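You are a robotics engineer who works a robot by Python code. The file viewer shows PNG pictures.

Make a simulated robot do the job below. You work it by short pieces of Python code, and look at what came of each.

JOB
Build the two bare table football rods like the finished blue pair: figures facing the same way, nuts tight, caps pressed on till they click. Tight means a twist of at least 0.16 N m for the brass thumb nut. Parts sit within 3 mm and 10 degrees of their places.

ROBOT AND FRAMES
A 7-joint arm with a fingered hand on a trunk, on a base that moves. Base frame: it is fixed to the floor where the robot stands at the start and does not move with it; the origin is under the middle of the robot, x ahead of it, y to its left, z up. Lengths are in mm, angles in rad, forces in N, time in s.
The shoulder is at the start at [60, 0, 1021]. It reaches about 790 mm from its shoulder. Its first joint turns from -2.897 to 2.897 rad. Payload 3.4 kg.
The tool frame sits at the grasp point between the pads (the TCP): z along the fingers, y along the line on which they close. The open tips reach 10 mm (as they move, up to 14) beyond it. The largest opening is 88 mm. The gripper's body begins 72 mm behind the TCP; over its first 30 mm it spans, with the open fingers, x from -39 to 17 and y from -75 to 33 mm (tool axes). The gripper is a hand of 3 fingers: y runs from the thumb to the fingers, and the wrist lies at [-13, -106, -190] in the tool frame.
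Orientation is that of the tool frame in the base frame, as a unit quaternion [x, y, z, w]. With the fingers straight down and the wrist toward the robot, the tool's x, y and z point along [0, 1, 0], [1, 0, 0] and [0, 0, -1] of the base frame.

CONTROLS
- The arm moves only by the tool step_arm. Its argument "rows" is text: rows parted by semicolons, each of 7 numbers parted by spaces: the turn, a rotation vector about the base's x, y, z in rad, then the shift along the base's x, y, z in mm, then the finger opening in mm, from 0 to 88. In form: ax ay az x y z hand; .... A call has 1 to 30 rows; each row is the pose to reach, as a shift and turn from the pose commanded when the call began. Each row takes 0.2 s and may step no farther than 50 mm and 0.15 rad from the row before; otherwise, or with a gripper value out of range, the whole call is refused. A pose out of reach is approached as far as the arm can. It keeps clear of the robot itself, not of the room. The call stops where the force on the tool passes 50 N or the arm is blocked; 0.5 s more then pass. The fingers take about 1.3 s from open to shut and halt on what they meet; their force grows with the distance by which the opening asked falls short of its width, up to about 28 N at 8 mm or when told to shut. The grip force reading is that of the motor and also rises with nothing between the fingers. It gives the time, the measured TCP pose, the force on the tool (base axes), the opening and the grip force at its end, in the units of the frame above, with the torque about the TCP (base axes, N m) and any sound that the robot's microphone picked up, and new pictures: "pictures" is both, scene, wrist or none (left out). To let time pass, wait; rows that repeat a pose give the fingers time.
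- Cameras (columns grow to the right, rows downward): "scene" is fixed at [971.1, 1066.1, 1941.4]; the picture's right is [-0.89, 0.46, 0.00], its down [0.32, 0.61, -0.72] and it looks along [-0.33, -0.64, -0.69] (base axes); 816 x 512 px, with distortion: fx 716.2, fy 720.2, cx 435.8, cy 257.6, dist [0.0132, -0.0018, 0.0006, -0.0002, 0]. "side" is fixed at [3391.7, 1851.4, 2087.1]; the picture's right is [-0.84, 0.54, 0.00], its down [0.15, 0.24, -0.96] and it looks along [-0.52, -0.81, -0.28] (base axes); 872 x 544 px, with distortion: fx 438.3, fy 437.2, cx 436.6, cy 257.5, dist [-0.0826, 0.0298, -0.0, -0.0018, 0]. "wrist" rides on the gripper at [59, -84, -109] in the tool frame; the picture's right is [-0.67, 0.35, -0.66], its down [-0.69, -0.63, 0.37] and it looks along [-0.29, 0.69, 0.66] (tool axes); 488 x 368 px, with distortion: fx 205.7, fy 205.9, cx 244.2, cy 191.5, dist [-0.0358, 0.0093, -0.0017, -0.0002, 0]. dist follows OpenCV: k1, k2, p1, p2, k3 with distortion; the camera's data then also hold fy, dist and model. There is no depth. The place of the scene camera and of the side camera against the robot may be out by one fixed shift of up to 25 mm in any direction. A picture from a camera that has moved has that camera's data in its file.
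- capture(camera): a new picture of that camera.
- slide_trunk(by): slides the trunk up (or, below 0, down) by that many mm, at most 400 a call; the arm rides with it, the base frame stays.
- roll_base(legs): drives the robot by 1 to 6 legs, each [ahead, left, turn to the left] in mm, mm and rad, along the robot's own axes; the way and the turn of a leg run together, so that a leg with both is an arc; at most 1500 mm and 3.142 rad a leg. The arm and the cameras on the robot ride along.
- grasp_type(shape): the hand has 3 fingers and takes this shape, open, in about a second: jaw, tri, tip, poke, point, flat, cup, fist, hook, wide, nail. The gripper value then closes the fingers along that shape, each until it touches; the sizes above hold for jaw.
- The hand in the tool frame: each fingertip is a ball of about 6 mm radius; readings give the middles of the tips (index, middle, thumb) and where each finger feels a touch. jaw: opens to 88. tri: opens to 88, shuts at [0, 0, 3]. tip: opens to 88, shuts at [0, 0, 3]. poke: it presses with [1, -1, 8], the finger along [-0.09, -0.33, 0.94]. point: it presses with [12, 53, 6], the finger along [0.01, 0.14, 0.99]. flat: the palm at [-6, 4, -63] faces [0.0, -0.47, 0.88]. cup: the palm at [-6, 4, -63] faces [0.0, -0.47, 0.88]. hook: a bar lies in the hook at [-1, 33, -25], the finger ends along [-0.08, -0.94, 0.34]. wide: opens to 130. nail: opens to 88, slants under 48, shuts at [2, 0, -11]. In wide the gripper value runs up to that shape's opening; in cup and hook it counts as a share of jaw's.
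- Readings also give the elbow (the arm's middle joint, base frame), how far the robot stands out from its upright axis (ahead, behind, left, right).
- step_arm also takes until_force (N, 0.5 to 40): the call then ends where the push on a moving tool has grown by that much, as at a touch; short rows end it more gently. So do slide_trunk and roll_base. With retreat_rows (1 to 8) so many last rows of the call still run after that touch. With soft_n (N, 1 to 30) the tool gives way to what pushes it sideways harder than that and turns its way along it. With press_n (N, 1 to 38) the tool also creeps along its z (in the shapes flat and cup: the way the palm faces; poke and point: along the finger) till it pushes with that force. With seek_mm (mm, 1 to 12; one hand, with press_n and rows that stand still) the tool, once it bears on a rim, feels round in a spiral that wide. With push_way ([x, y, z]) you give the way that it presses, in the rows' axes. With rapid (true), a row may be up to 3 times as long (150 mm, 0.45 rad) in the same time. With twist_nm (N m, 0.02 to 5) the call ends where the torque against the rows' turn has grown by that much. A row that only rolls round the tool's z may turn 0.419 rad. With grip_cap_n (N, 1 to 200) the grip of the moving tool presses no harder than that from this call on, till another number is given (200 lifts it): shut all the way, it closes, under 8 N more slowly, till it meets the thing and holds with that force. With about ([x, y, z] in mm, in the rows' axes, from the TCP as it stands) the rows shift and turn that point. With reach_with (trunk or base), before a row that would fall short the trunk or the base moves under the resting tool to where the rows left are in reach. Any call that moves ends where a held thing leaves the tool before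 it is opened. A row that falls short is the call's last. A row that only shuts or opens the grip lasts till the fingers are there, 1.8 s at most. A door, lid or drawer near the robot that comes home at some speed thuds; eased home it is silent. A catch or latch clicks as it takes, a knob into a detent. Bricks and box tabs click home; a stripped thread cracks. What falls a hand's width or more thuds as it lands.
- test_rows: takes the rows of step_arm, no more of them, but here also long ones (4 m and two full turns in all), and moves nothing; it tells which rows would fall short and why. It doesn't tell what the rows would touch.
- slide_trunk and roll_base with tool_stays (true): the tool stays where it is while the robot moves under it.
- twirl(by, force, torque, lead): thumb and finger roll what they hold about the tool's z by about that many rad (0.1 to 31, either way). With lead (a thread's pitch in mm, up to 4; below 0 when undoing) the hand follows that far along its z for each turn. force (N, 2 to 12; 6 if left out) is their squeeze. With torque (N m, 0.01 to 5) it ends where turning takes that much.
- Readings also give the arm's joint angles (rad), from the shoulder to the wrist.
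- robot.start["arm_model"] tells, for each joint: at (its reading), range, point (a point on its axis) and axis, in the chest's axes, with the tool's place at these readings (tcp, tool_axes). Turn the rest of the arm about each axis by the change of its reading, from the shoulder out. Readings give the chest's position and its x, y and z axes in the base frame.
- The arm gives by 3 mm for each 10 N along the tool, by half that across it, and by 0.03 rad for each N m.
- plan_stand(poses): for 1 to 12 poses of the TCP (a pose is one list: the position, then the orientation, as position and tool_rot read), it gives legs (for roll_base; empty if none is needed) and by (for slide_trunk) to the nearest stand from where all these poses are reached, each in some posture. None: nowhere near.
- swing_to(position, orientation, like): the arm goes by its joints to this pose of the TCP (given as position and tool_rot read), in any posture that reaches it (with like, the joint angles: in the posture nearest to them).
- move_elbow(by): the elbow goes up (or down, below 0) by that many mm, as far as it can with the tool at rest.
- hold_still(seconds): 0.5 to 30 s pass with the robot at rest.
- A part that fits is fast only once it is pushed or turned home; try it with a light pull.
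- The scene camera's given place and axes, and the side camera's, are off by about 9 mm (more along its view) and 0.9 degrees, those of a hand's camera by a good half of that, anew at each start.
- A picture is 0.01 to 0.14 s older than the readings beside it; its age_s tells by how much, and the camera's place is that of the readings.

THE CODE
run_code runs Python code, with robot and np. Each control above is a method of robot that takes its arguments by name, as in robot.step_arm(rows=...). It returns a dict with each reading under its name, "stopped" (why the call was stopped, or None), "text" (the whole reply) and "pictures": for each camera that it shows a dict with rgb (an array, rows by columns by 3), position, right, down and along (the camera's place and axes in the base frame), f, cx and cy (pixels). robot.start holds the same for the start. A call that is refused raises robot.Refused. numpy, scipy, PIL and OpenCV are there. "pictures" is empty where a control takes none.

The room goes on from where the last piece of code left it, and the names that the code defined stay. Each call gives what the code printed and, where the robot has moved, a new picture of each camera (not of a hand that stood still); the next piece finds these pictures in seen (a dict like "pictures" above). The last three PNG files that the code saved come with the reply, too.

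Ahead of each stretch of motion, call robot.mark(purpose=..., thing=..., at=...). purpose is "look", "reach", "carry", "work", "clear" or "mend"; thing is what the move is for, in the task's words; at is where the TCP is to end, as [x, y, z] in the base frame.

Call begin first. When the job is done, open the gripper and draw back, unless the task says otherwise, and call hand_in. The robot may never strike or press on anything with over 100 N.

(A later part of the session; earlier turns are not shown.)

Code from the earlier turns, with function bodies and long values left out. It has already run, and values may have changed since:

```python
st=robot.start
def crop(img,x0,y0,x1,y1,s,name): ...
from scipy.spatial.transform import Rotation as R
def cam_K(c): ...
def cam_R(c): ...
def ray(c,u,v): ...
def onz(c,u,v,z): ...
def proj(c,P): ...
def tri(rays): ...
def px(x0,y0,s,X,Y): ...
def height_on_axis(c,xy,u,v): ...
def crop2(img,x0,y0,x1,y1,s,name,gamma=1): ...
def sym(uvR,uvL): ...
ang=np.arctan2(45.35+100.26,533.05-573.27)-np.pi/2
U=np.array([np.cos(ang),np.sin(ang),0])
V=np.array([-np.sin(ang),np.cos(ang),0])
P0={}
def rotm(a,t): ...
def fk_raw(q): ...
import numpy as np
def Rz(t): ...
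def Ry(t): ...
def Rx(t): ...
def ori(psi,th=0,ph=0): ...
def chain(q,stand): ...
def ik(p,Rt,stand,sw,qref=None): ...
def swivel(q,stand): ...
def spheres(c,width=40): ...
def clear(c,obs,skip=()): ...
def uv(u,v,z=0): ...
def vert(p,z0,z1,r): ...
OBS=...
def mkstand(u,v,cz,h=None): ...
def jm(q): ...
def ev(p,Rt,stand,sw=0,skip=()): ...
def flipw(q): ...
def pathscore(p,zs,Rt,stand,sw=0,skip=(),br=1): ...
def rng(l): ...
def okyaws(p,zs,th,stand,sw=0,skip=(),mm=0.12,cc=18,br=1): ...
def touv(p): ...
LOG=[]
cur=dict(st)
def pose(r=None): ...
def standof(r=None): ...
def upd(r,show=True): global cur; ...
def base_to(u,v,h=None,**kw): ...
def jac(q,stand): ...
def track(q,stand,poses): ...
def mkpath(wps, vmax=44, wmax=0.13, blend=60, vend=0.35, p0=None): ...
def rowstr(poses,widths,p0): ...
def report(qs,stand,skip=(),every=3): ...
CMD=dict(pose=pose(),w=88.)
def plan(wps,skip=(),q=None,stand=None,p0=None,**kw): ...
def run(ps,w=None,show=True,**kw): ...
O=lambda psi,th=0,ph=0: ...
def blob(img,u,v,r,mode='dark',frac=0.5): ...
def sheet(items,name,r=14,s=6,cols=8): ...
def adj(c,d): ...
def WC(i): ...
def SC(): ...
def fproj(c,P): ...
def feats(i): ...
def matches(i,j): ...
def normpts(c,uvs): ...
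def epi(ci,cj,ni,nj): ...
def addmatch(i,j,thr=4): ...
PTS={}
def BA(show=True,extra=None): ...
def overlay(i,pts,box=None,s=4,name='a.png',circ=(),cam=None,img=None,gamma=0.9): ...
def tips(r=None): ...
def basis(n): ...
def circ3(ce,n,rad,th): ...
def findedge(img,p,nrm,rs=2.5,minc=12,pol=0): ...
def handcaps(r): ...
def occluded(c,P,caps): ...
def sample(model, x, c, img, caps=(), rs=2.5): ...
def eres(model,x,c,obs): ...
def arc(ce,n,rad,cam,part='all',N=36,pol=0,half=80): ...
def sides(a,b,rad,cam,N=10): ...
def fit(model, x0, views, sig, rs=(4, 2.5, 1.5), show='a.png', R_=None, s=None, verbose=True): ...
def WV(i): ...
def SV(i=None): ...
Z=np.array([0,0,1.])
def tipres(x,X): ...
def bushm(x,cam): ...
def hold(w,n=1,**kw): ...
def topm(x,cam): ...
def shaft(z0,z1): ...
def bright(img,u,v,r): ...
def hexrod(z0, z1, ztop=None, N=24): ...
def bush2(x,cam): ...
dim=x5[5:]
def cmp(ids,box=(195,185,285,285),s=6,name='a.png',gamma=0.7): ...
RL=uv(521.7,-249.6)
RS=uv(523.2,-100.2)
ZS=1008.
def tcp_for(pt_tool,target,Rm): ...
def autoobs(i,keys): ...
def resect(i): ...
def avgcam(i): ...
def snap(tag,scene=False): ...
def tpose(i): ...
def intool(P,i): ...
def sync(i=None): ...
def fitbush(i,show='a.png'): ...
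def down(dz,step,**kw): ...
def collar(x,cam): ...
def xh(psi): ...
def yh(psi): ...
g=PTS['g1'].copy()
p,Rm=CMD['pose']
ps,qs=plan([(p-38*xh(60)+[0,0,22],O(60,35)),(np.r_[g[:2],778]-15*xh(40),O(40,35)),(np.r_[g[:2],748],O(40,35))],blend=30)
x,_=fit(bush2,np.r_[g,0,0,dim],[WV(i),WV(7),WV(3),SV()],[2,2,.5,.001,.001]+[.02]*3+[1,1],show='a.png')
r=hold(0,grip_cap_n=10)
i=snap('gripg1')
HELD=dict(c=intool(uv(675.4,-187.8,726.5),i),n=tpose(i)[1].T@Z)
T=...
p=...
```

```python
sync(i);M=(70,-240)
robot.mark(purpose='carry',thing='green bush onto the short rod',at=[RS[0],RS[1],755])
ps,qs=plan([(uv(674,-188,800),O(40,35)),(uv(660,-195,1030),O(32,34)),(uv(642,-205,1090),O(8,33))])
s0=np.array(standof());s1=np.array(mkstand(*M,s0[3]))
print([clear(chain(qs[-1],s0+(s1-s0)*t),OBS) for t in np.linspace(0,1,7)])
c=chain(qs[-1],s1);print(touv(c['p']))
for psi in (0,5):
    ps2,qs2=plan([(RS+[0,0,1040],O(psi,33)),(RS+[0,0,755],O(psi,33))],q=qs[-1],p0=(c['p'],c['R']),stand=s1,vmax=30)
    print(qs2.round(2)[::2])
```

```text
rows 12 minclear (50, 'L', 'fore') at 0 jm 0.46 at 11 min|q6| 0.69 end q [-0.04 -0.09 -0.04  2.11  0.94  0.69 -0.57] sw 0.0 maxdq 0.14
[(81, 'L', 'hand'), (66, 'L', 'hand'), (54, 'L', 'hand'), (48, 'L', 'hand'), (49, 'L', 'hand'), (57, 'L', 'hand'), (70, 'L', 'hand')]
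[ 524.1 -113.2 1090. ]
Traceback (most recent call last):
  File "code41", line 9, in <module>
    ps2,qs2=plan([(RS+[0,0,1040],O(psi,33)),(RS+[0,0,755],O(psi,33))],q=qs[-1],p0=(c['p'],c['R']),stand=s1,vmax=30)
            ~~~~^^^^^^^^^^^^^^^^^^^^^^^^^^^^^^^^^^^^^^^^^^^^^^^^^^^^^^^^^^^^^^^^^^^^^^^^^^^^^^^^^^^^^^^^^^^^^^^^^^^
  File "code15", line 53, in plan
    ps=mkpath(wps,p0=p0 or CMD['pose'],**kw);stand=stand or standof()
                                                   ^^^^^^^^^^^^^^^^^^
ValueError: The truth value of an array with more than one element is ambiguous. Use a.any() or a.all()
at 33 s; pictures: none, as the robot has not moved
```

```python
s1=tuple(s1)
for psi in (0,6):
    ps2,qs2=plan([(RS+[0,0,1040],O(psi,33)),(RS+[0,0,755],O(psi,33))],q=qs[-1],p0=(c['p'],c['R']),stand=s1,vmax=30)
    print(qs2.round(2)[::2],[round(swivel(q,s1),2) for q in qs2])
```

```text
rows 13 minclear (17, 'S', 'hand') at 5 jm 0.22 at 5 min|q6| 0.39 end q [-0.19  0.92 -0.09  2.14  2.56  0.8  -2.17] sw -0.09 maxdq 0.27
[[-0.05 -0.09 -0.02  2.16  0.98  0.61 -0.58]
 [-0.1  -0.02 -0.01  2.29  1.31  0.4  -0.84]
 [-0.1   0.14 -0.01  2.34  1.81  0.4  -1.38]
 [-0.13  0.34 -0.04  2.34  2.19  0.5  -1.8 ]
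 [-0.17  0.57 -0.07  2.29  2.4   0.63 -2.02]
 [-0.19  0.8  -0.09  2.2   2.52  0.75 -2.14]
 [-0.19  0.92 -0.09  2.14  2.56  0.8  -2.17]] [np.float64(0.0), np.float64(0.0), np.float64(0.0), np.float64(-0.0), np.float64(-0.0), np.float64(-0.0), np.float64(-0.01), np.float64(-0.03), np.float64(-0.04), np.float64(-0.06), np.float64(-0.07), np.float64(-0.08), np.float64(-0.09)]
 rows 13 minclear (17, 'S', 'hand') at 5 jm 0.27 at 5 min|q6| 0.49 end q [-0.11  0.93 -0.06  2.1   2.39  0.78 -2.16] sw -0.05 maxdq 0.22
[[-0.05 -0.08 -0.03  2.15  0.99  0.64 -0.61]
 [-0.08  0.02 -0.02  2.25  1.27  0.51 -0.9 ]
 [-0.06  0.17 -0.01  2.29  1.64  0.49 -1.32]
 [-0.06  0.37 -0.01  2.29  1.98  0.54 -1.71]
 [-0.09  0.58 -0.04  2.25  2.21  0.63 -1.97]
 [-0.11  0.81 -0.05  2.16  2.34  0.73 -2.11]
 [-0.11  0.93 -0.06  2.1   2.39  0.78 -2.16]] [np.float64(0.0), np.float64(0.0), np.float64(-0.0), np.float64(-0.0), np.float64(-0.0), np.float64(-0.0), np.float64(-0.0), np.float64(-0.01), np.float64(-0.02), np.float64(-0.03), np.float64(-0.04), np.float64(-0.05), np.float64(-0.05)]
at 33 s; pictures: none, as the robot has not moved
```

```python
r=run(ps)
r=base_to(*M);i=snap('standM',True);print(r['fingertips'],r.get('touch'),r['robot x, y, heading'],touv(np.array(r['chest position'])))
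def touchy(r=None,rad=13.6):
    t=np.array((r or cur)['touch']);return t
fitbush(i)
autoobs(i,['g1' ,'cap2','b1','b3','n1'][1:])
xS,_=fit(hexrod(745,930),[RS[0],RS[1],0,0,7.4,ang+np.pi/2,4],[WV(0),WV(1),WV(7),WV(11),WV(12),SV()],[5,5,.0001,.0001,.3,.05,.5],rs=(2.5,1.5),show='b.png');print(touv(np.r_[xS[:2],900]),xS[2:].round(4))
```

```text
t 36.2 stop None uv [ 640.7 -204.6 1091.7] F [0.3, -0.3, -0.1] w 17.4 9.8 q [-0.01 -0.1  -0.01  2.11  0.94  0.7  -0.56] sw 0.0 cz 1080.8
t 37.6 stop None uv [ 526.2 -113.2 1089.8] F [-0.4, 0.1, -0.2] w 17.4 10.2 q [-0.01 -0.09 -0.01  2.1   0.94  0.7  -0.57] sw 0.0 cz 1081.8
[[6.3, 14.4, 4.1], [-8.7, 13.6, 4.4], [1.0, -18.8, 3.5]] [[6.2, 10.4, 4.1], [-6.5, 10.7, 4.9], [0.9, -15.1, 3.1]] [132.9, -216.7, 0.269] [  71.3 -238.9 1081.8]
 fit rms [0.28] sd [0.47 0.37 0.79 0.01 0.01 0.02 0.02 0.02 0.02 0.02]
top [ 524.8 -112.6 1089.1] bottom [ 525.  -111.7 1064.1] tool [ 0.57 -0.43  1.33] [ 0.516 -0.013 -0.857] tcp [ 525.4 -113.8 1089.9]
cap2 [-1.41 -2.55]; b1 [-0.29 -1.16]; b3 [-0.16  0.28]; n1 [ 0.35 -2.9 ]; 
 fit rms [0.28, 0.36, 0.41, 0.4, 0.25, 0.21] sd [0.06 0.1  0.   0.   0.07 0.02 0.5 ]
[ 522.5 -100.8  900. ] [ 0.     -0.      7.386   1.8282  4.    ]
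at 38 s; pictures: scene, wrist, side, a.png, b.png
```

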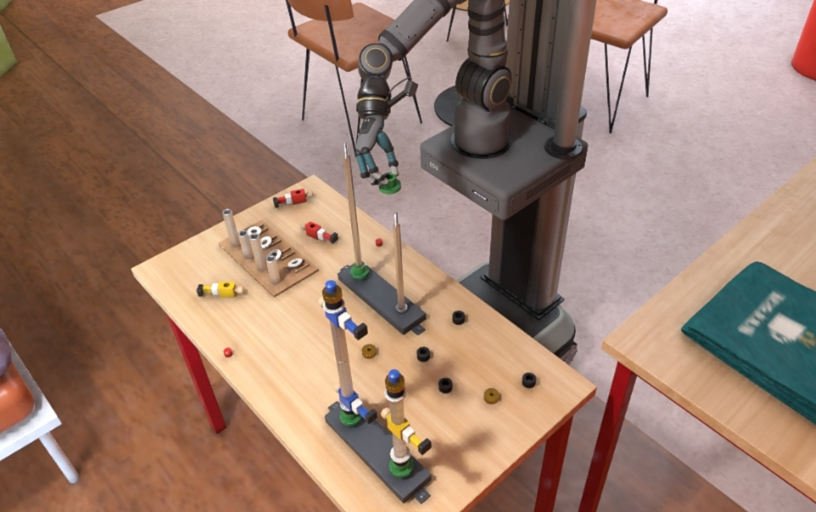

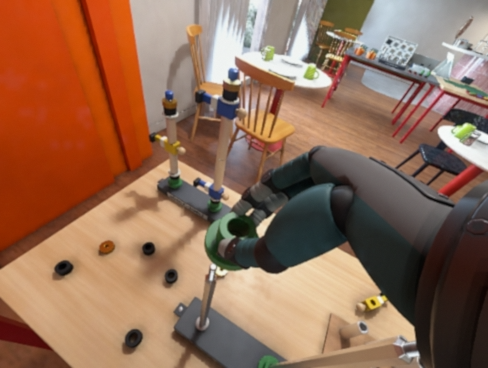

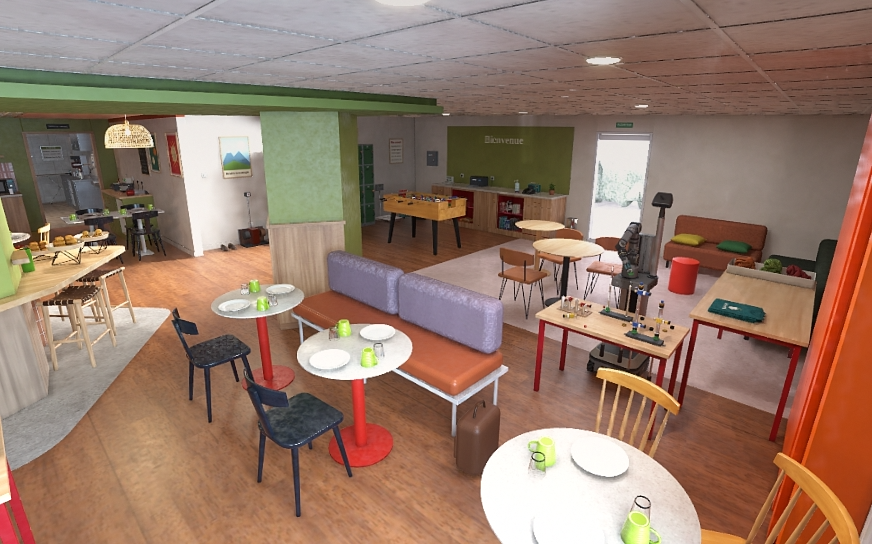

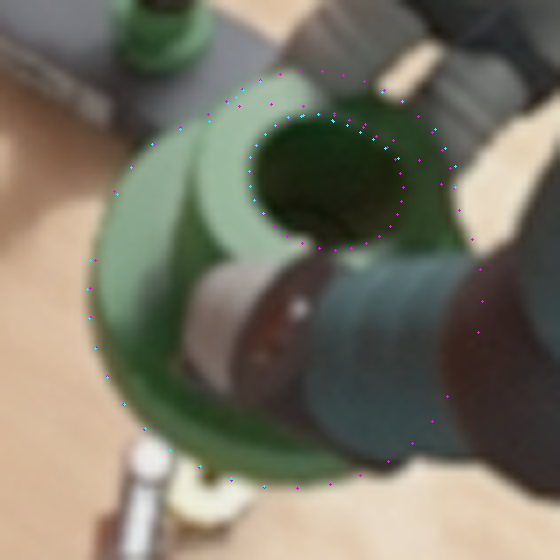

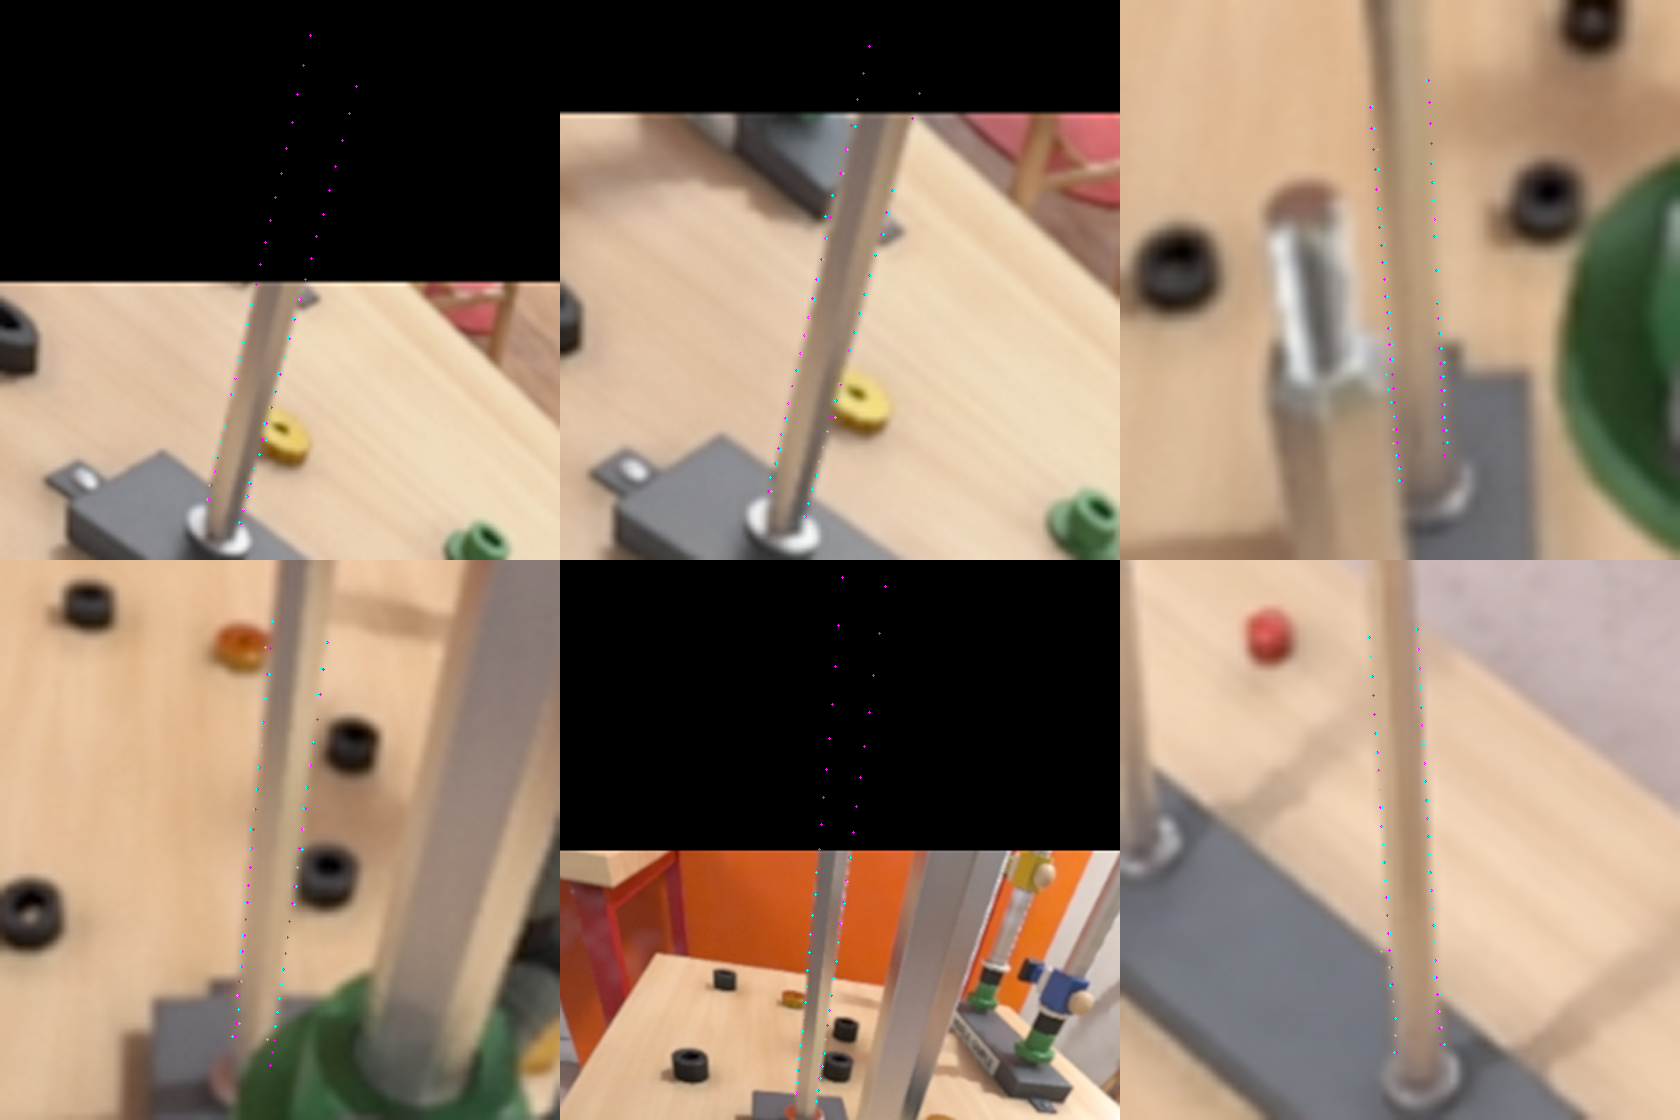

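```python
autoobs(i,['b2','b4','y'])
b=bright(LOG[i]['w']['rgb'],*fproj(WC(i),RS+[0,0,ZS])[0],7);print(b,touv(onz(WC(i),*b,ZS)))
overlay(i,[RS+[0,0,ZS],RS+[0,0,732],RL+[0,0,1066]],(170,245,250,345),8,'b.png')
def ycen(r,rad):
    t=np.array(r['touch']);f=t[t[:,1]>0];th=t[t[:,1]<0];sep=np.ptp(f[:,0])*np.cos(np.radians(33))/2 if len(f)>1 else 0
    return (f[:,1].mean()+(rad-np.sqrt(rad**2-sep**2))+th[:,1].mean())/2
def fitheld(i,mk,rad,show='a.png',ysd=0.3,tsd=0.1,csd=2.,L=25,y=None):
    # mk(c,n,cam) gives the edge model; parameters live in the tool frame
    p,Rm=tpose(i);n0=HELD['n'];e1=np.array([0,1.,0]);e2=np.cross(e1,n0)
    def un(x):n=n0+x[3]*e1+x[4]*e2;return n/np.linalg.norm(n)
    y0=ycen(LOG[i]['r'],rad) if y is None else y;c0=HELD['c'].copy();c0[1]=y0
    x,_=fit(lambda x,cam:mk(p+Rm@x[:3],Rm@un(x),cam),np.r_[c0,0,0],[WV(i)],[csd,ysd/3,csd,tsd,tsd],show=show,verbose=False)
    HELD['c']=x[:3];HELD['n']=un(x);n=Rm@HELD['n'];top=p+Rm@x[:3]
    print('ytouch',round(y0,2),'top',touv(top),'bottom',touv(top-L*n),'tool',x[:3].round(2),'lean',np.degrees([np.arctan2(HELD['n'][0],-HELD['n'][2]),np.arcsin(HELD['n'][1])]).round(1),'tcp',touv(p))
mkbush=lambda c,n,cam:bush2(np.r_[c,n[:2]/n[2],8.05,13.65,22.05,18.5,7],cam)
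fitheld(i,mkbush,13.6)
```

```text
b2 [-0.43 -2.09]; b4 [-1.44 -1.4 ]; y [0.56 0.59]; 
[212.74974798 266.17842742] [ 522.1 -100.5 1008. ]
ytouch -1.73 top [ 523.6 -113.  1090.8] bottom [ 523.6 -112.4 1065.8] tool [ 1.31 -1.7  -0.23] lean [31.6 -0.1] tcp [ 525.4 -113.8 1089.9]
at 38 s; pictures: b.png, a.png
```

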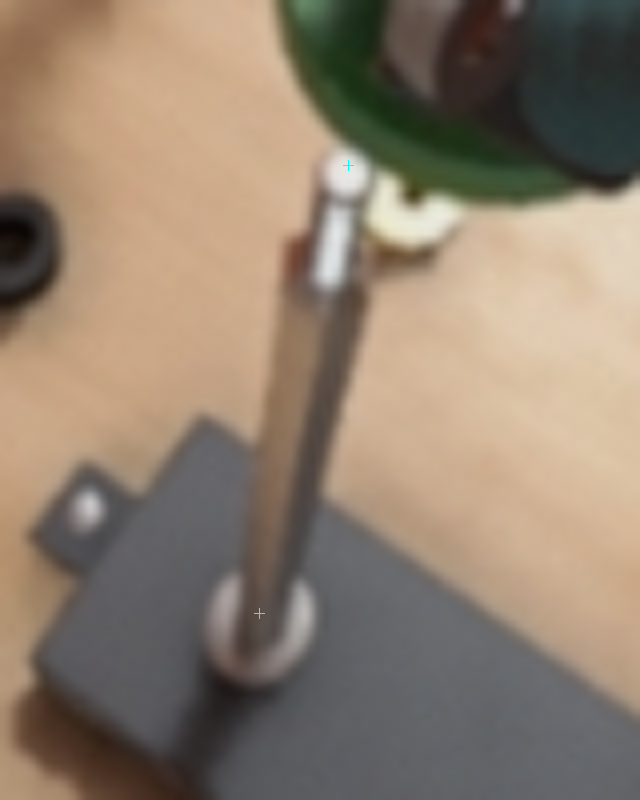

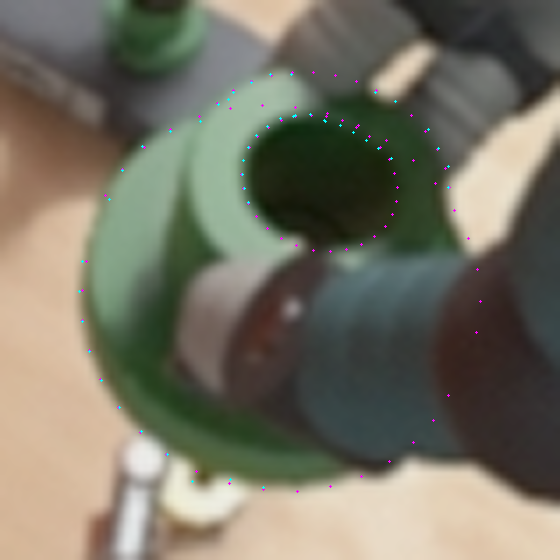

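```python
RS=uv(522.4,-100.6);RL=uv(521.9,-249.7)
def brief(r):print('   stop:',(r['stopped'] or '-')[:40],'| sound:',[l for l in r['text'].split('\n') if 'sound' in l or 'hear' in l],'tips',r['fingertips'],'touch',r.get('touch'))
def run(ps,w=None,show=True,**kw):
    ws=[CMD['w'] if w is None else w]*len(ps) if not isinstance(w,(list,np.ndarray)) else list(w)
    for i in range(0,len(ps),30):
        r=robot.step_arm(rows=rowstr(ps[i:i+30],ws[i:i+30],CMD['pose']),**kw);upd(r,False)
        if show:
            q=np.array(r['joint angles']);print('t',r['t'],'uv',touv(pose()[0]),'F',r['force'],'w',r['width'],r['finger_force'],'q',q.round(2),'sw',round(swivel(q,standof()),2),'cz',standof()[3],'| STOP '+r['stopped'][:90] if r['stopped'] else '')
        extra=[k for k in r if k not in KNOWN]
        if extra:print('   EXTRA',{k:r[k] for k in extra})
        if r['stopped']:
            CMD['pose']=pose();CMD['w']=ws[i:i+30][-1];return r
        CMD['pose']=ps[i:i+30][-1];CMD['w']=ws[i:i+30][-1]
    return r
KNOWN=set(cur)|set(st)|{'touch','mean force',"joints allow a turn about the tool's z of"}
def onto_tip(rod,ztop,L,Rm,via=(),depth=27):
    bot=HELD['c']-L*HELD['n'];a=tcp_for(bot,rod+[0,0,ztop+8],Rm)
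    ps=mkpath(list(via)+[(a,Rm)],vmax=30,vend=0.4,blend=12,p0=CMD['pose'])
    ps+=[(a-[0,0,d],Rm) for d in np.linspace(0,8+depth,4)[1:]]
    qs=track(np.array(cur['joint angles']),standof(),ps);report(qs,standof())
    return run(ps)
def slide(ztarget,pre=18,fin=5,over=6,fF=4):
    r=down(pre,6,until_force=6,soft_n=2)
    if r['stopped']:return r
    p,Rm=CMD['pose'];dz=pose()[0][2]-(ztarget+fin)
    if dz>1:
        ps=mkpath([(p-[0,0,dz],Rm)],vmax=32,p0=CMD['pose']);qs=track(np.array(cur['joint angles']),standof(),ps);c_,m_=report(qs,standof())
        assert c_>8 and m_>0.03
        r=run(ps,soft_n=2)
        if r['stopped']:return r
    return down(pose()[0][2]-ztarget+over,4,until_force=fF,soft_n=2)
sync(i)
r=onto_tip(RS,ZS,25,O(6,33));i=snap('ontipS');fitheld(i,mkbush,13.6)
```

```text
rows 7 minclear (35, 'L', 'wrist') at 6 jm 0.3 at 6 min|q6| 0.51 end q [-0.04  0.04  0.    2.26  1.34  0.51 -0.99] sw 0.0 maxdq 0.08
t 39.5 uv [ 522.4 -101.2 1006. ] F [0.6, 0.0, 0.2] w 19.2 9.8 q [-0.04  0.04  0.    2.26  1.34  0.51 -0.99] sw 0.0 cz 1082.4 
ytouch -2.11 top [ 521.2 -101.1 1007.3] bottom [522.  -99.5 982.3] tool [ 1.33 -2.08 -0.96] lean [29.7 -2. ] tcp [ 523.4 -101.4 1005.8]
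at 40 s; pictures: scene, wrist, side, a.png
```

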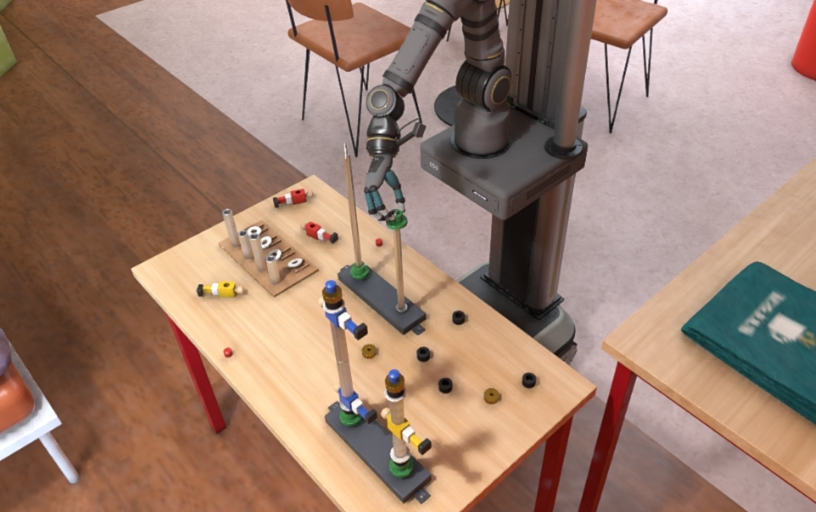

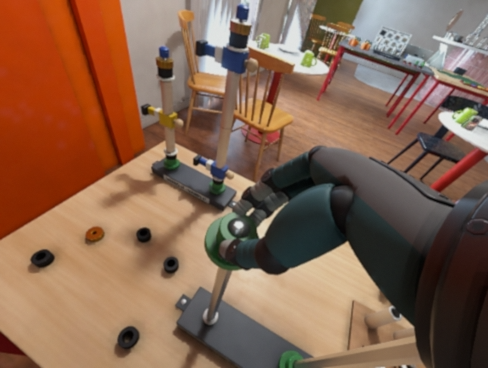

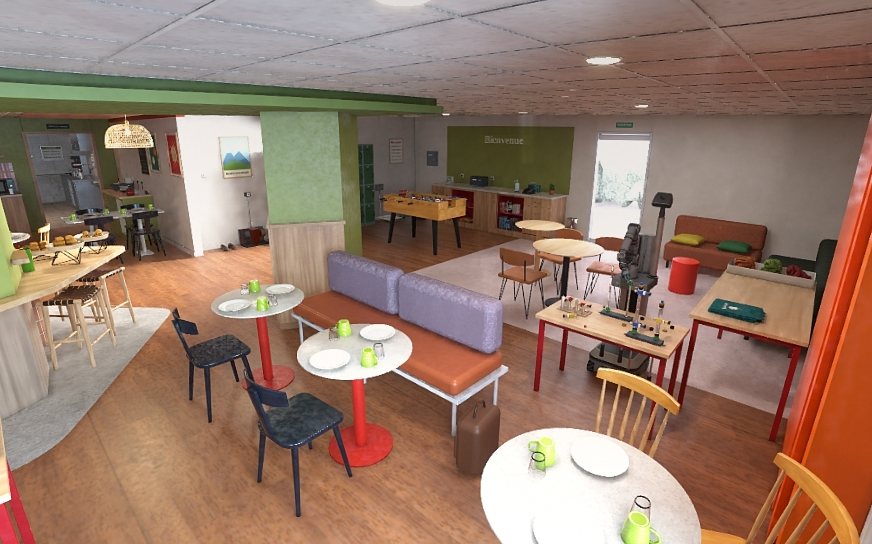

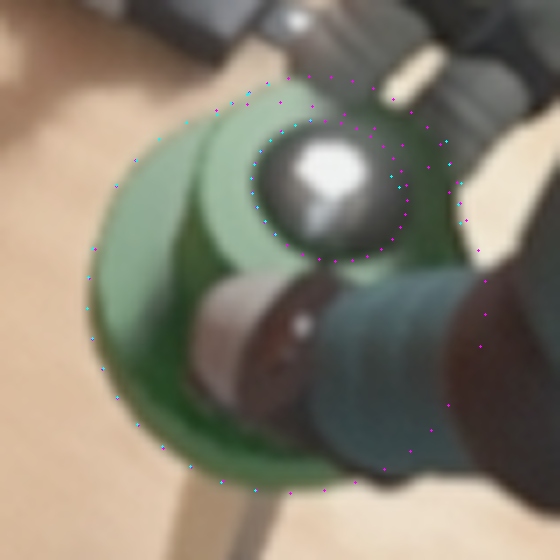

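```python
r=slide(756,pre=20);i=snap('seatS',True);brief(r)
```

```text
t 40.8 uv [ 522.7 -100.9  985.8] F [0.7, -0.5, 0.6] w 19.3 10.1 q [-0.04  0.09  0.01  2.28  1.47  0.49 -1.13] sw 0.0 cz 1082.4 
 rows 9 minclear (19, 'S', 'hand') at 1 jm 0.27 at 1 min|q6| 0.49 end q [-0.08  0.91 -0.04  2.11  2.37  0.76 -2.17] sw -0.03 maxdq 0.21
t 43.1 uv [ 523.4 -102.2  760.5] F [-0.6, 0.5, 0.0] w 19.3 10.3 q [-0.1   0.91 -0.06  2.11  2.37  0.77 -2.15] sw -0.05 cz 1082.4 
t 44.3 uv [ 522.1 -101.2  756.6] F [0.1, -0.7, 1.5] w 19.7 9.9 q [-0.11  0.92 -0.06  2.1   2.38  0.78 -2.16] sw -0.05 cz 1082.4 | STOP stopped in row 3: the force on the tool changed by as much as was asked; the commanded pos
   EXTRA {'stopped in row 3': "the force on the tool changed by as much as was asked; the commanded pose now lies on the row's line, as far along as the tool got"}
   stop: stopped in row 3: the force on the tool  | sound: [] tips [[6.1, 14.0, 4.0], [-10.4, 13.9, 2.7], [1.0, -19.1, 2.0]] touch [[6.0, 11.2, 3.0], [-6.4, 10.9, 6.4], [0.3, -14.8, 3.4]]
at 44 s; pictures: scene, wrist, side
```

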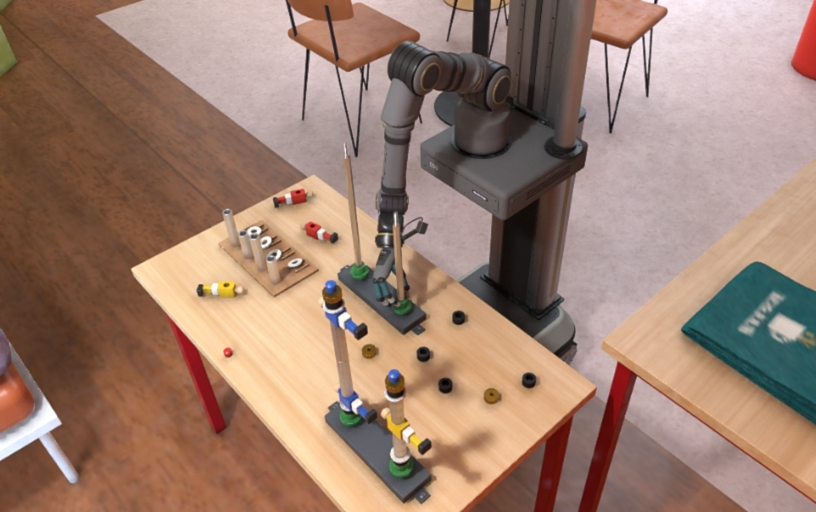

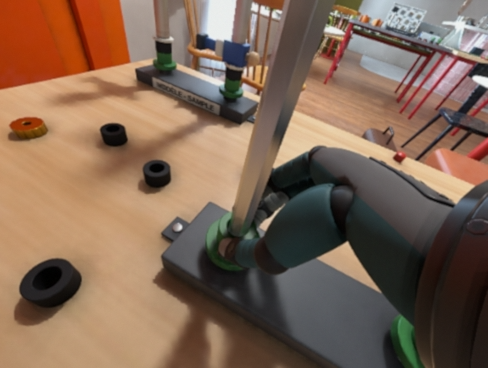

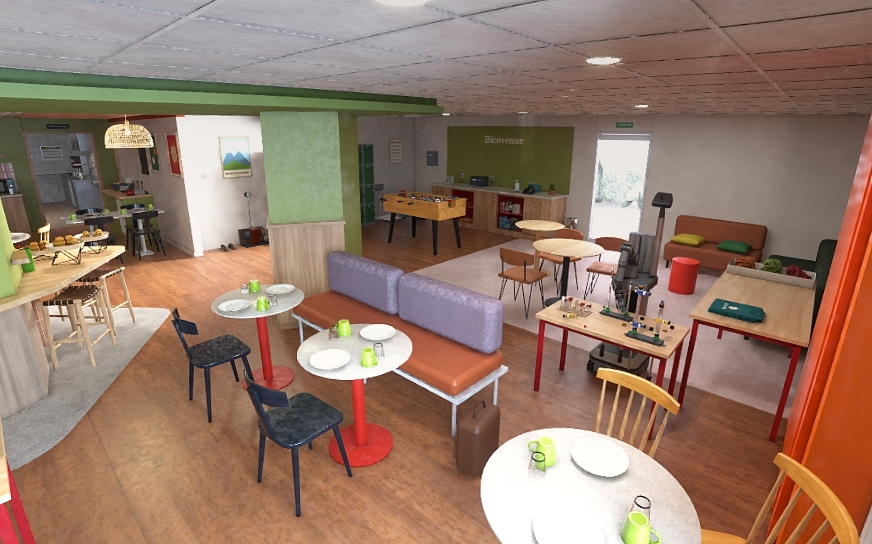

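```python
print([(k,l['tag']) for k,l in enumerate(LOG)])
def ringm(x,cam):
    c=x[:3];rb,ro,h=x[3:6]
    return [arc(c,Z,ro,cam,'far',N=30,half=85),arc(c-Z*h,Z,ro,cam,'near',N=30,half=80),arc(c,Z,rb,cam,N=20)]+sides(c-Z*2,c-Z*(h-2),ro,cam,N=4)
BP={}
for k,vs in dict(b2=[17,16,12,11],b1=[17,16,14,13,12],b3=[17,16,14,13,12],b4=[16,12,11,15]).items():
    x,_=fit(ringm,np.r_[PTS[k][:2],718,8,14,16],[WV(v) for v in vs]+[SV()],[3,3,3,1,1,3],show={'b2':'a.png','b1':'b.png'}.get(k));BP[k]=x;print(k,touv(x[:3]),x[3:].round(2))
crop2(LOG[16]['w']['rgb'],130,0,290,220,6,'c.png',0.8)
```

```text
[(0, 'start'), (1, 'trunk'), (2, 'stand'), (3, 'overtray'), (4, 'aboveg2'), (5, 'atg2'), (6, 'gripg2'), (7, 'nearLtop'), (8, 'aboveL'), (9, 'ontip'), (10, 'onshaft'), (11, 'pastpalm'), (12, 'seated'), (13, 'aboveg1'), (14, 'gripg1'), (15, 'standM'), (16, 'ontipS'), (17, 'seatS')]
 fit rms [0.19, 0.46, 0.7, 0.5, 0.43] sd [0.06 0.11 0.18 0.07 0.07 0.25]
b2 [436.5  -3.3 718.2] [ 7.9  14.24 16.64]
 fit rms [0.37, 0.52, 0.59, 0.36, 0.23, 0.31] sd [0.07 0.12 0.11 0.11 0.08 0.18]
b1 [565.3  18.7 717.8] [ 7.42 13.92 17.01]
 fit rms [0.49, 0.64, 0.74, 0.26, 0.25, 0.32] sd [0.08 0.15 0.11 0.13 0.09 0.19]
b3 [587.4 110.5 717.1] [13.82 13.76 16.54]
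 fit rms [0.73, 0.22, 0.27, 0.13, 0.18] sd [0.09 0.11 0.15 0.13 0.09 0.25]
b4 [452.4 220.5 715.9] [14.23 14.04 15.2 ]
at 44 s; pictures: a.png, b.png, c.png
```

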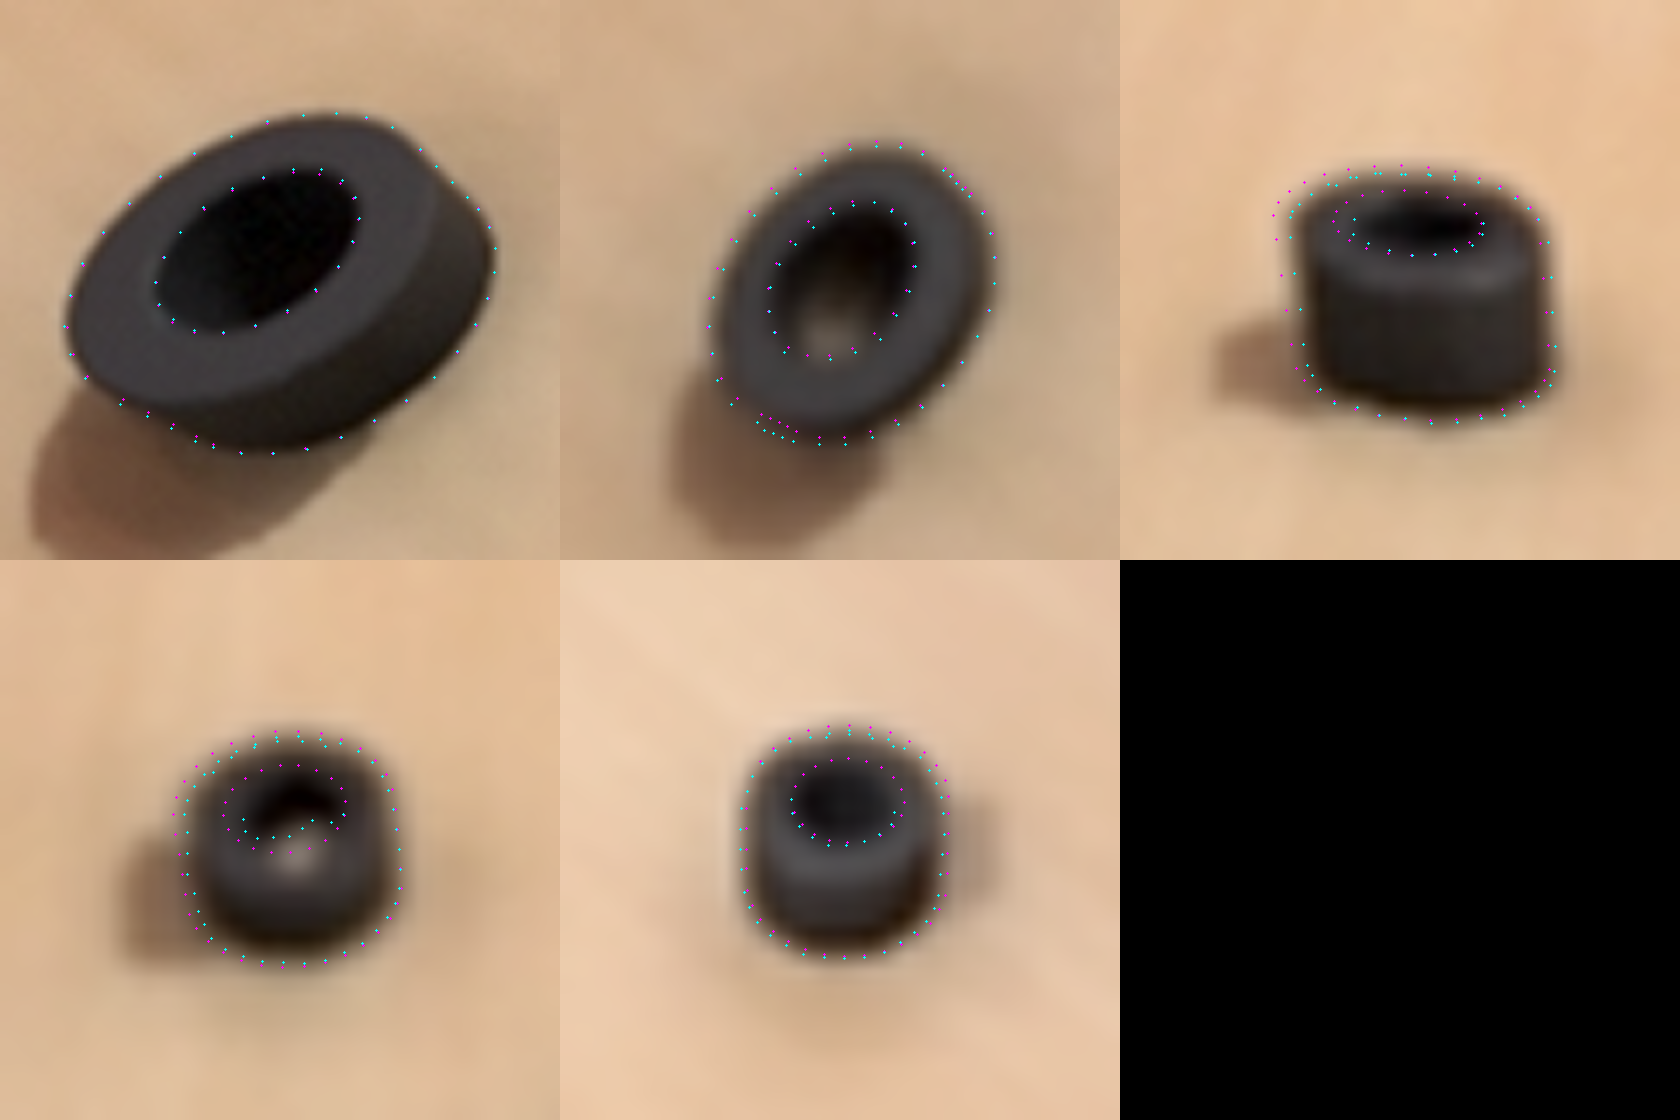

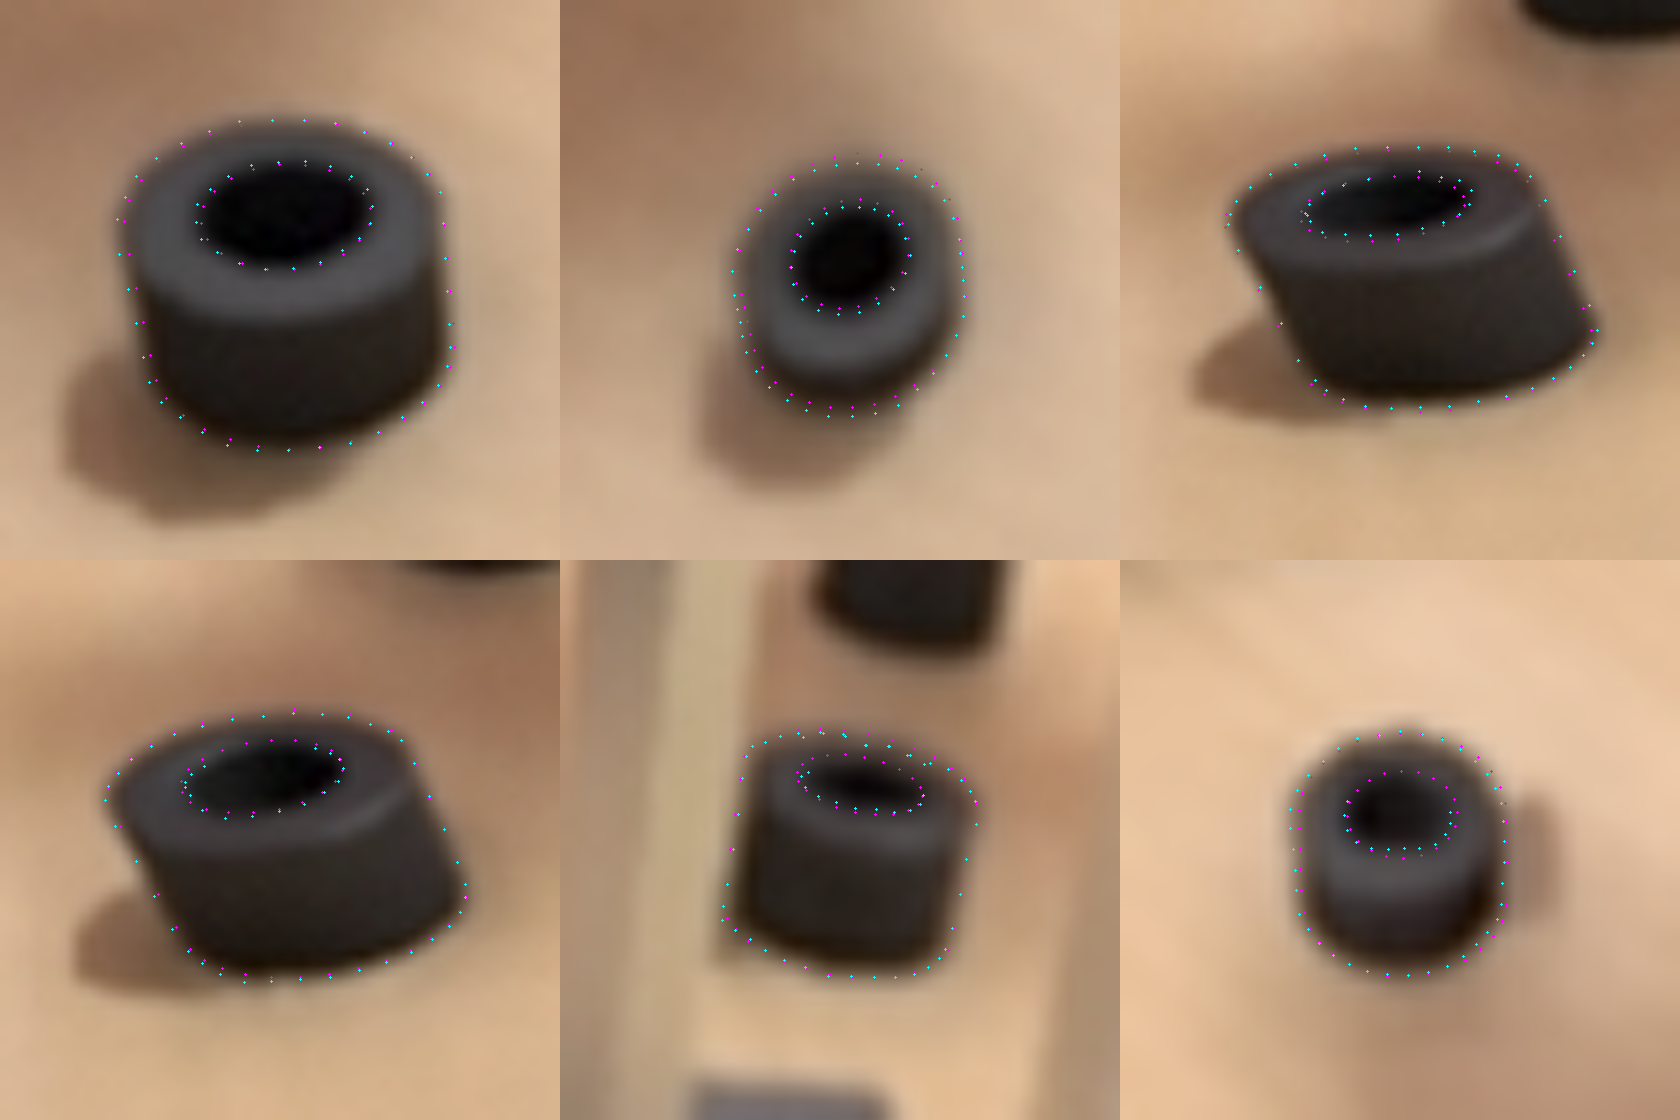

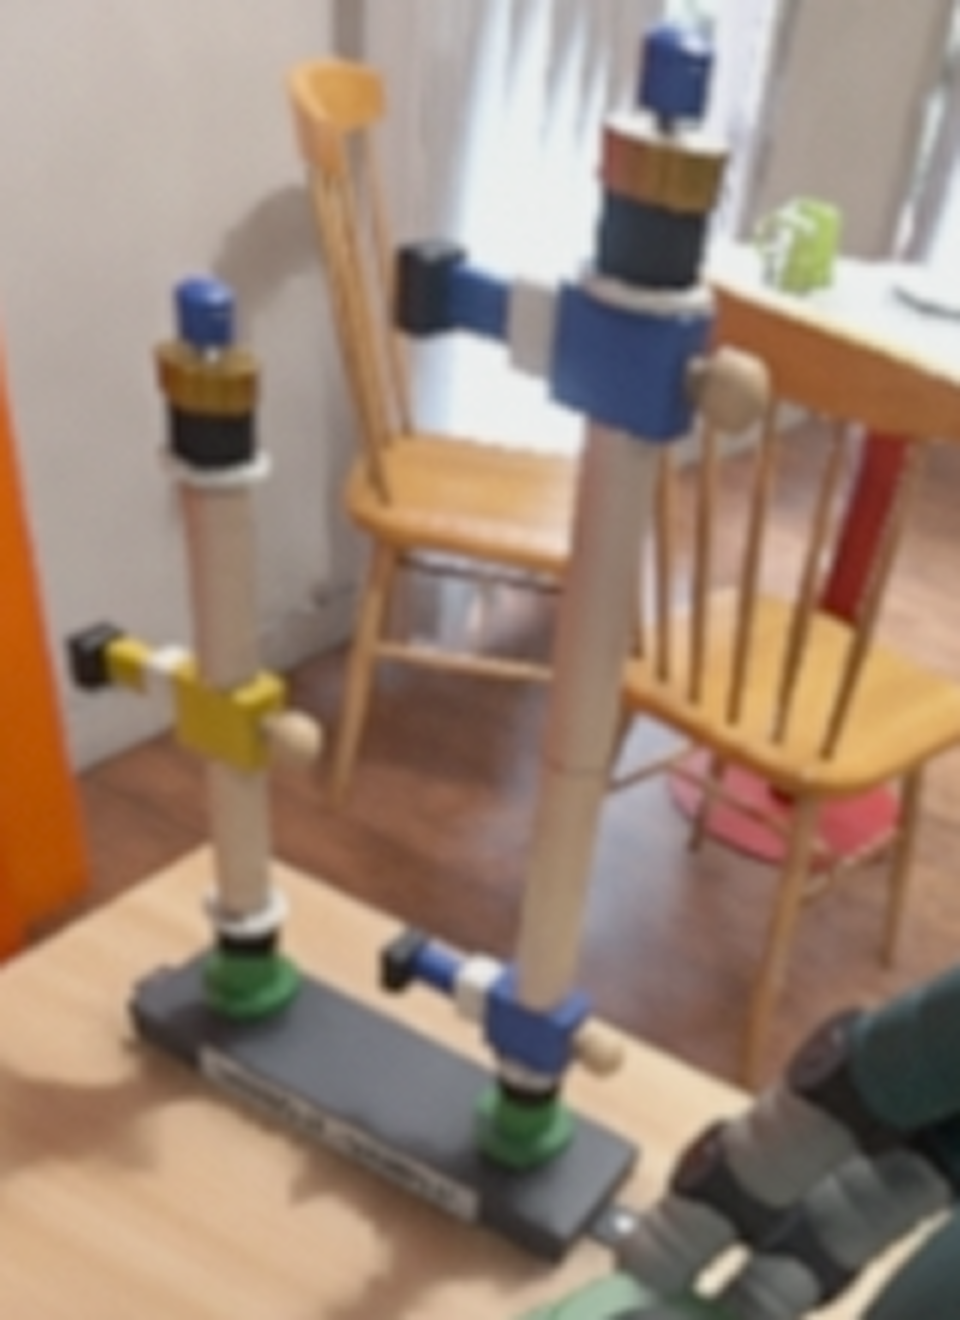

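```python
def fspheres(c,w):
    T=lambda v:c['p']+c['R']@np.array(v,float);h=w/2+6;out=[]
    for pts,rad in [([(5,h,3),(8,h+10,-6),(12,h*0.7+28,-26),(10,24,-62)],8),([(-9,h,3),(-10,h+10,-6),(-11,h*0.7+28,-26),(-10,24,-62)],8),([(0,-h,2),(0,-h-4,-18),(-1,-h*0.6-18,-42),(-4,-35,-80)],9)]:
        for k,(a,b) in enumerate(zip(pts[:-1],pts[1:])):
            for t in (0,0.5):out.append((*T(np.array(a)+(np.array(b)-a)*t),6 if k==0 and t==0 else rad))
    return np.array(out)
def fclear(c,w,skip=()):
    sp=fspheres(c,w);best=(1e9,None)
    for nm,(a,b,r) in OBS.items():
        if nm in skip:continue
        ab=b-a;t=np.clip((sp[:,:3]-a)@ab/(ab@ab),0,1);d=(np.linalg.norm(sp[:,:3]-a-t[:,None]*ab,axis=1)-sp[:,3]-r).min()
        if d<best[0]:best=(round(float(d)),nm)
    return best
def dense(ps,p0):
    out=[]
    for a,b in zip([p0]+ps[:-1],ps):
        rv=R.from_matrix(b[1]@a[1].T).as_rotvec()
        for t in (1/3,2/3,1):out.append((a[0]+(b[0]-a[0])*t,R.from_rotvec(rv*t).as_matrix()@a[1]))
    return out
def plan(wps,skip=(),q=None,stand=None,p0=None,w=None,fskip=(),**kw):
    p0=p0 or CMD['pose'];ps=mkpath(wps,p0=p0,**kw);stand=stand or standof()
    qs=track(np.array(cur['joint angles']) if q is None else q,stand,ps);report(qs,stand,skip)
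    if w is not None:
        fc=[fclear(dict(p=p,R=Rm),w,tuple(skip)+tuple(fskip)) for p,Rm in dense(ps,p0)];k=int(np.argmin([f[0] for f in fc]));print('   fingers',fc[k],'at',k//3,[f[0] for f in fc[2::3]])
    return ps,qs
OBS['L']=vert(RL,730,1092,7.5);OBS['S']=vert(RS,730,1003,7.5)
OBS['plate1']=(RL-40*V+15*U+[0,0,712],RS+40*V+15*U+[0,0,712],16);OBS['plate2']=(RL-40*V-15*U+[0,0,712],RS+40*V-15*U+[0,0,712],16)
OBS['Lstack']=vert(RL,735,745,15);OBS['Sstack']=vert(RS,735,745,15)
sync(i);p,Rm=CMD['pose'];g=BP['b2'][:3]
ps,qs=plan([(p-34*xh(6)+[0,0,18],O(6,33)),(uv(440,-120,785),O(12,32)),(np.r_[g[:2],765]-18*xh(25),O(25,30)),(np.r_[g[:2],738],O(25,30))],w=44,blend=30)
print(qs.round(2))
ps2,qs2=plan([(np.r_[g[:2],715.5],O(25,30))],q=qs[-1],p0=ps[-1],w=44)
ps3,qs3=plan([(np.r_[g[:2],790],O(25,30)),(uv(470,-90,1075),O(22,30)),(uv(505,-230,1130),O(22,30)),(RL+[0,0,1120],O(22,30))],q=qs2[-1],p0=ps2[-1],w=22)
ps4,qs4=plan([(RL+[0,0,770],O(22,30))],q=qs3[-1],p0=ps3[-1])
```

```text
rows 8 minclear (20, 'L', 'wrist') at 0 jm 0.17 at 3 min|q6| 0.76 end q [-0.32  0.95  0.03  2.18  2.47  0.78 -2.39] sw 0.03 maxdq 0.13
   fingers (2, 'S') at 2 [18, 9, 6, 16, 24, 46, 49, 50]
[[-0.07  0.88 -0.08  2.12  2.29  0.78 -2.12]
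 [-0.05  0.82 -0.1   2.21  2.24  0.82 -2.14]
 [-0.07  0.78 -0.11  2.34  2.27  0.87 -2.24]
 [-0.11  0.76 -0.09  2.39  2.31  0.88 -2.3 ]
 [-0.19  0.79 -0.04  2.34  2.35  0.83 -2.32]
 [-0.26  0.83  0.01  2.25  2.37  0.76 -2.33]
 [-0.3   0.9   0.03  2.2   2.43  0.77 -2.37]
 [-0.32  0.95  0.03  2.18  2.47  0.78 -2.39]]
 rows 2 minclear (48, 'plate2', 'hand') at 1 jm 0.37 at 1 min|q6| 0.8 end q [-0.33  1.04  0.03  2.12  2.49  0.81 -2.42] sw 0.03 maxdq 0.03
   fingers (39, 'plate2') at 1 [43, 39]
 rows 15 minclear (21, 'S', 'hand') at 5 jm 0.16 at 5 min|q6| 0.53 end q [ 0.21  0.09 -0.22  1.79  0.87  1.24 -0.92] sw -0.02 maxdq 0.29
   fingers (14, 'L') at 14 [49, 73, 69, 56, 43, 31, 19, 24, 39, 59, 82, 56, 29, 16, 14]
 rows 10 minclear (14, 'L', 'hand') at 2 jm 0.54 at 4 min|q6| 0.85 end q [ 0.35  0.93 -0.07  1.88  1.48  0.85 -1.92] sw -0.06 maxdq 0.13
at 44 s; pictures: none, as the robot has not moved
```

```python
ps,qs=plan([(p-46*xh(6)-8*U+[0,0,18],O(0,33)),(uv(440,-145,785),O(10,32)),(np.r_[g[:2],765]-18*xh(25),O(25,30)),(np.r_[g[:2],738],O(25,30))],w=44,blend=25)
assert min(fclear(dict(p=a,R=b),44)[0] for a,b in dense(ps,CMD['pose'])[2:])>=7 and min(clear(chain(q,standof()),OBS)[0] for q in qs)>15
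robot.mark(purpose='clear',thing='green bush',at=list(p-46*xh(6)+[0,0,18]))
r=hold(44)
robot.mark(purpose='reach',thing='black bumper',at=[g[0],g[1],715.5])
r=run(ps);i=snap('aboveb2')
def loc_ring(i,g,show='a.png'):
    x,_=fit(ringm,np.r_[g[:2],718,7.9,14.1,16],[WV(i)],[2,2,.1,.1,.1,.3],show=show);print(touv(x[:3]),x[3:].round(2),'tcp',touv(tpose(i)[0]));return x[:3]
gb=loc_ring(i,g)
```

```text
rows 8 minclear (25, 'L', 'wrist') at 0 jm 0.16 at 3 min|q6| 0.77 end q [-0.33  0.95  0.03  2.18  2.47  0.78 -2.39] sw 0.03 maxdq 0.12
   fingers (10, 'Sstack') at 0 [16, 26, 29, 21, 18, 44, 49, 50]
t 45.7 uv [ 522.2 -100.9  756.4] F [-0.2, 0.8, 0.2] w 43.2 0.2 q [-0.11  0.92 -0.06  2.1   2.38  0.78 -2.16] sw -0.05 cz 1082.4 
t 47.7 uv [436.1  -2.2 737.5] F [0.0, 0.5, 0.2] w 43.8 0.1 q [-0.34  0.95  0.02  2.17  2.47  0.78 -2.38] sw 0.02 cz 1082.7 
 fit rms [0.19] sd [0.12 0.16 0.1  0.16 0.08 0.3 ]
[436.9  -2.3 718. ] [ 7.98 14.13 16.01] tcp [436.2  -2.  737.5]
at 48 s; pictures: scene, wrist, side, a.png
```

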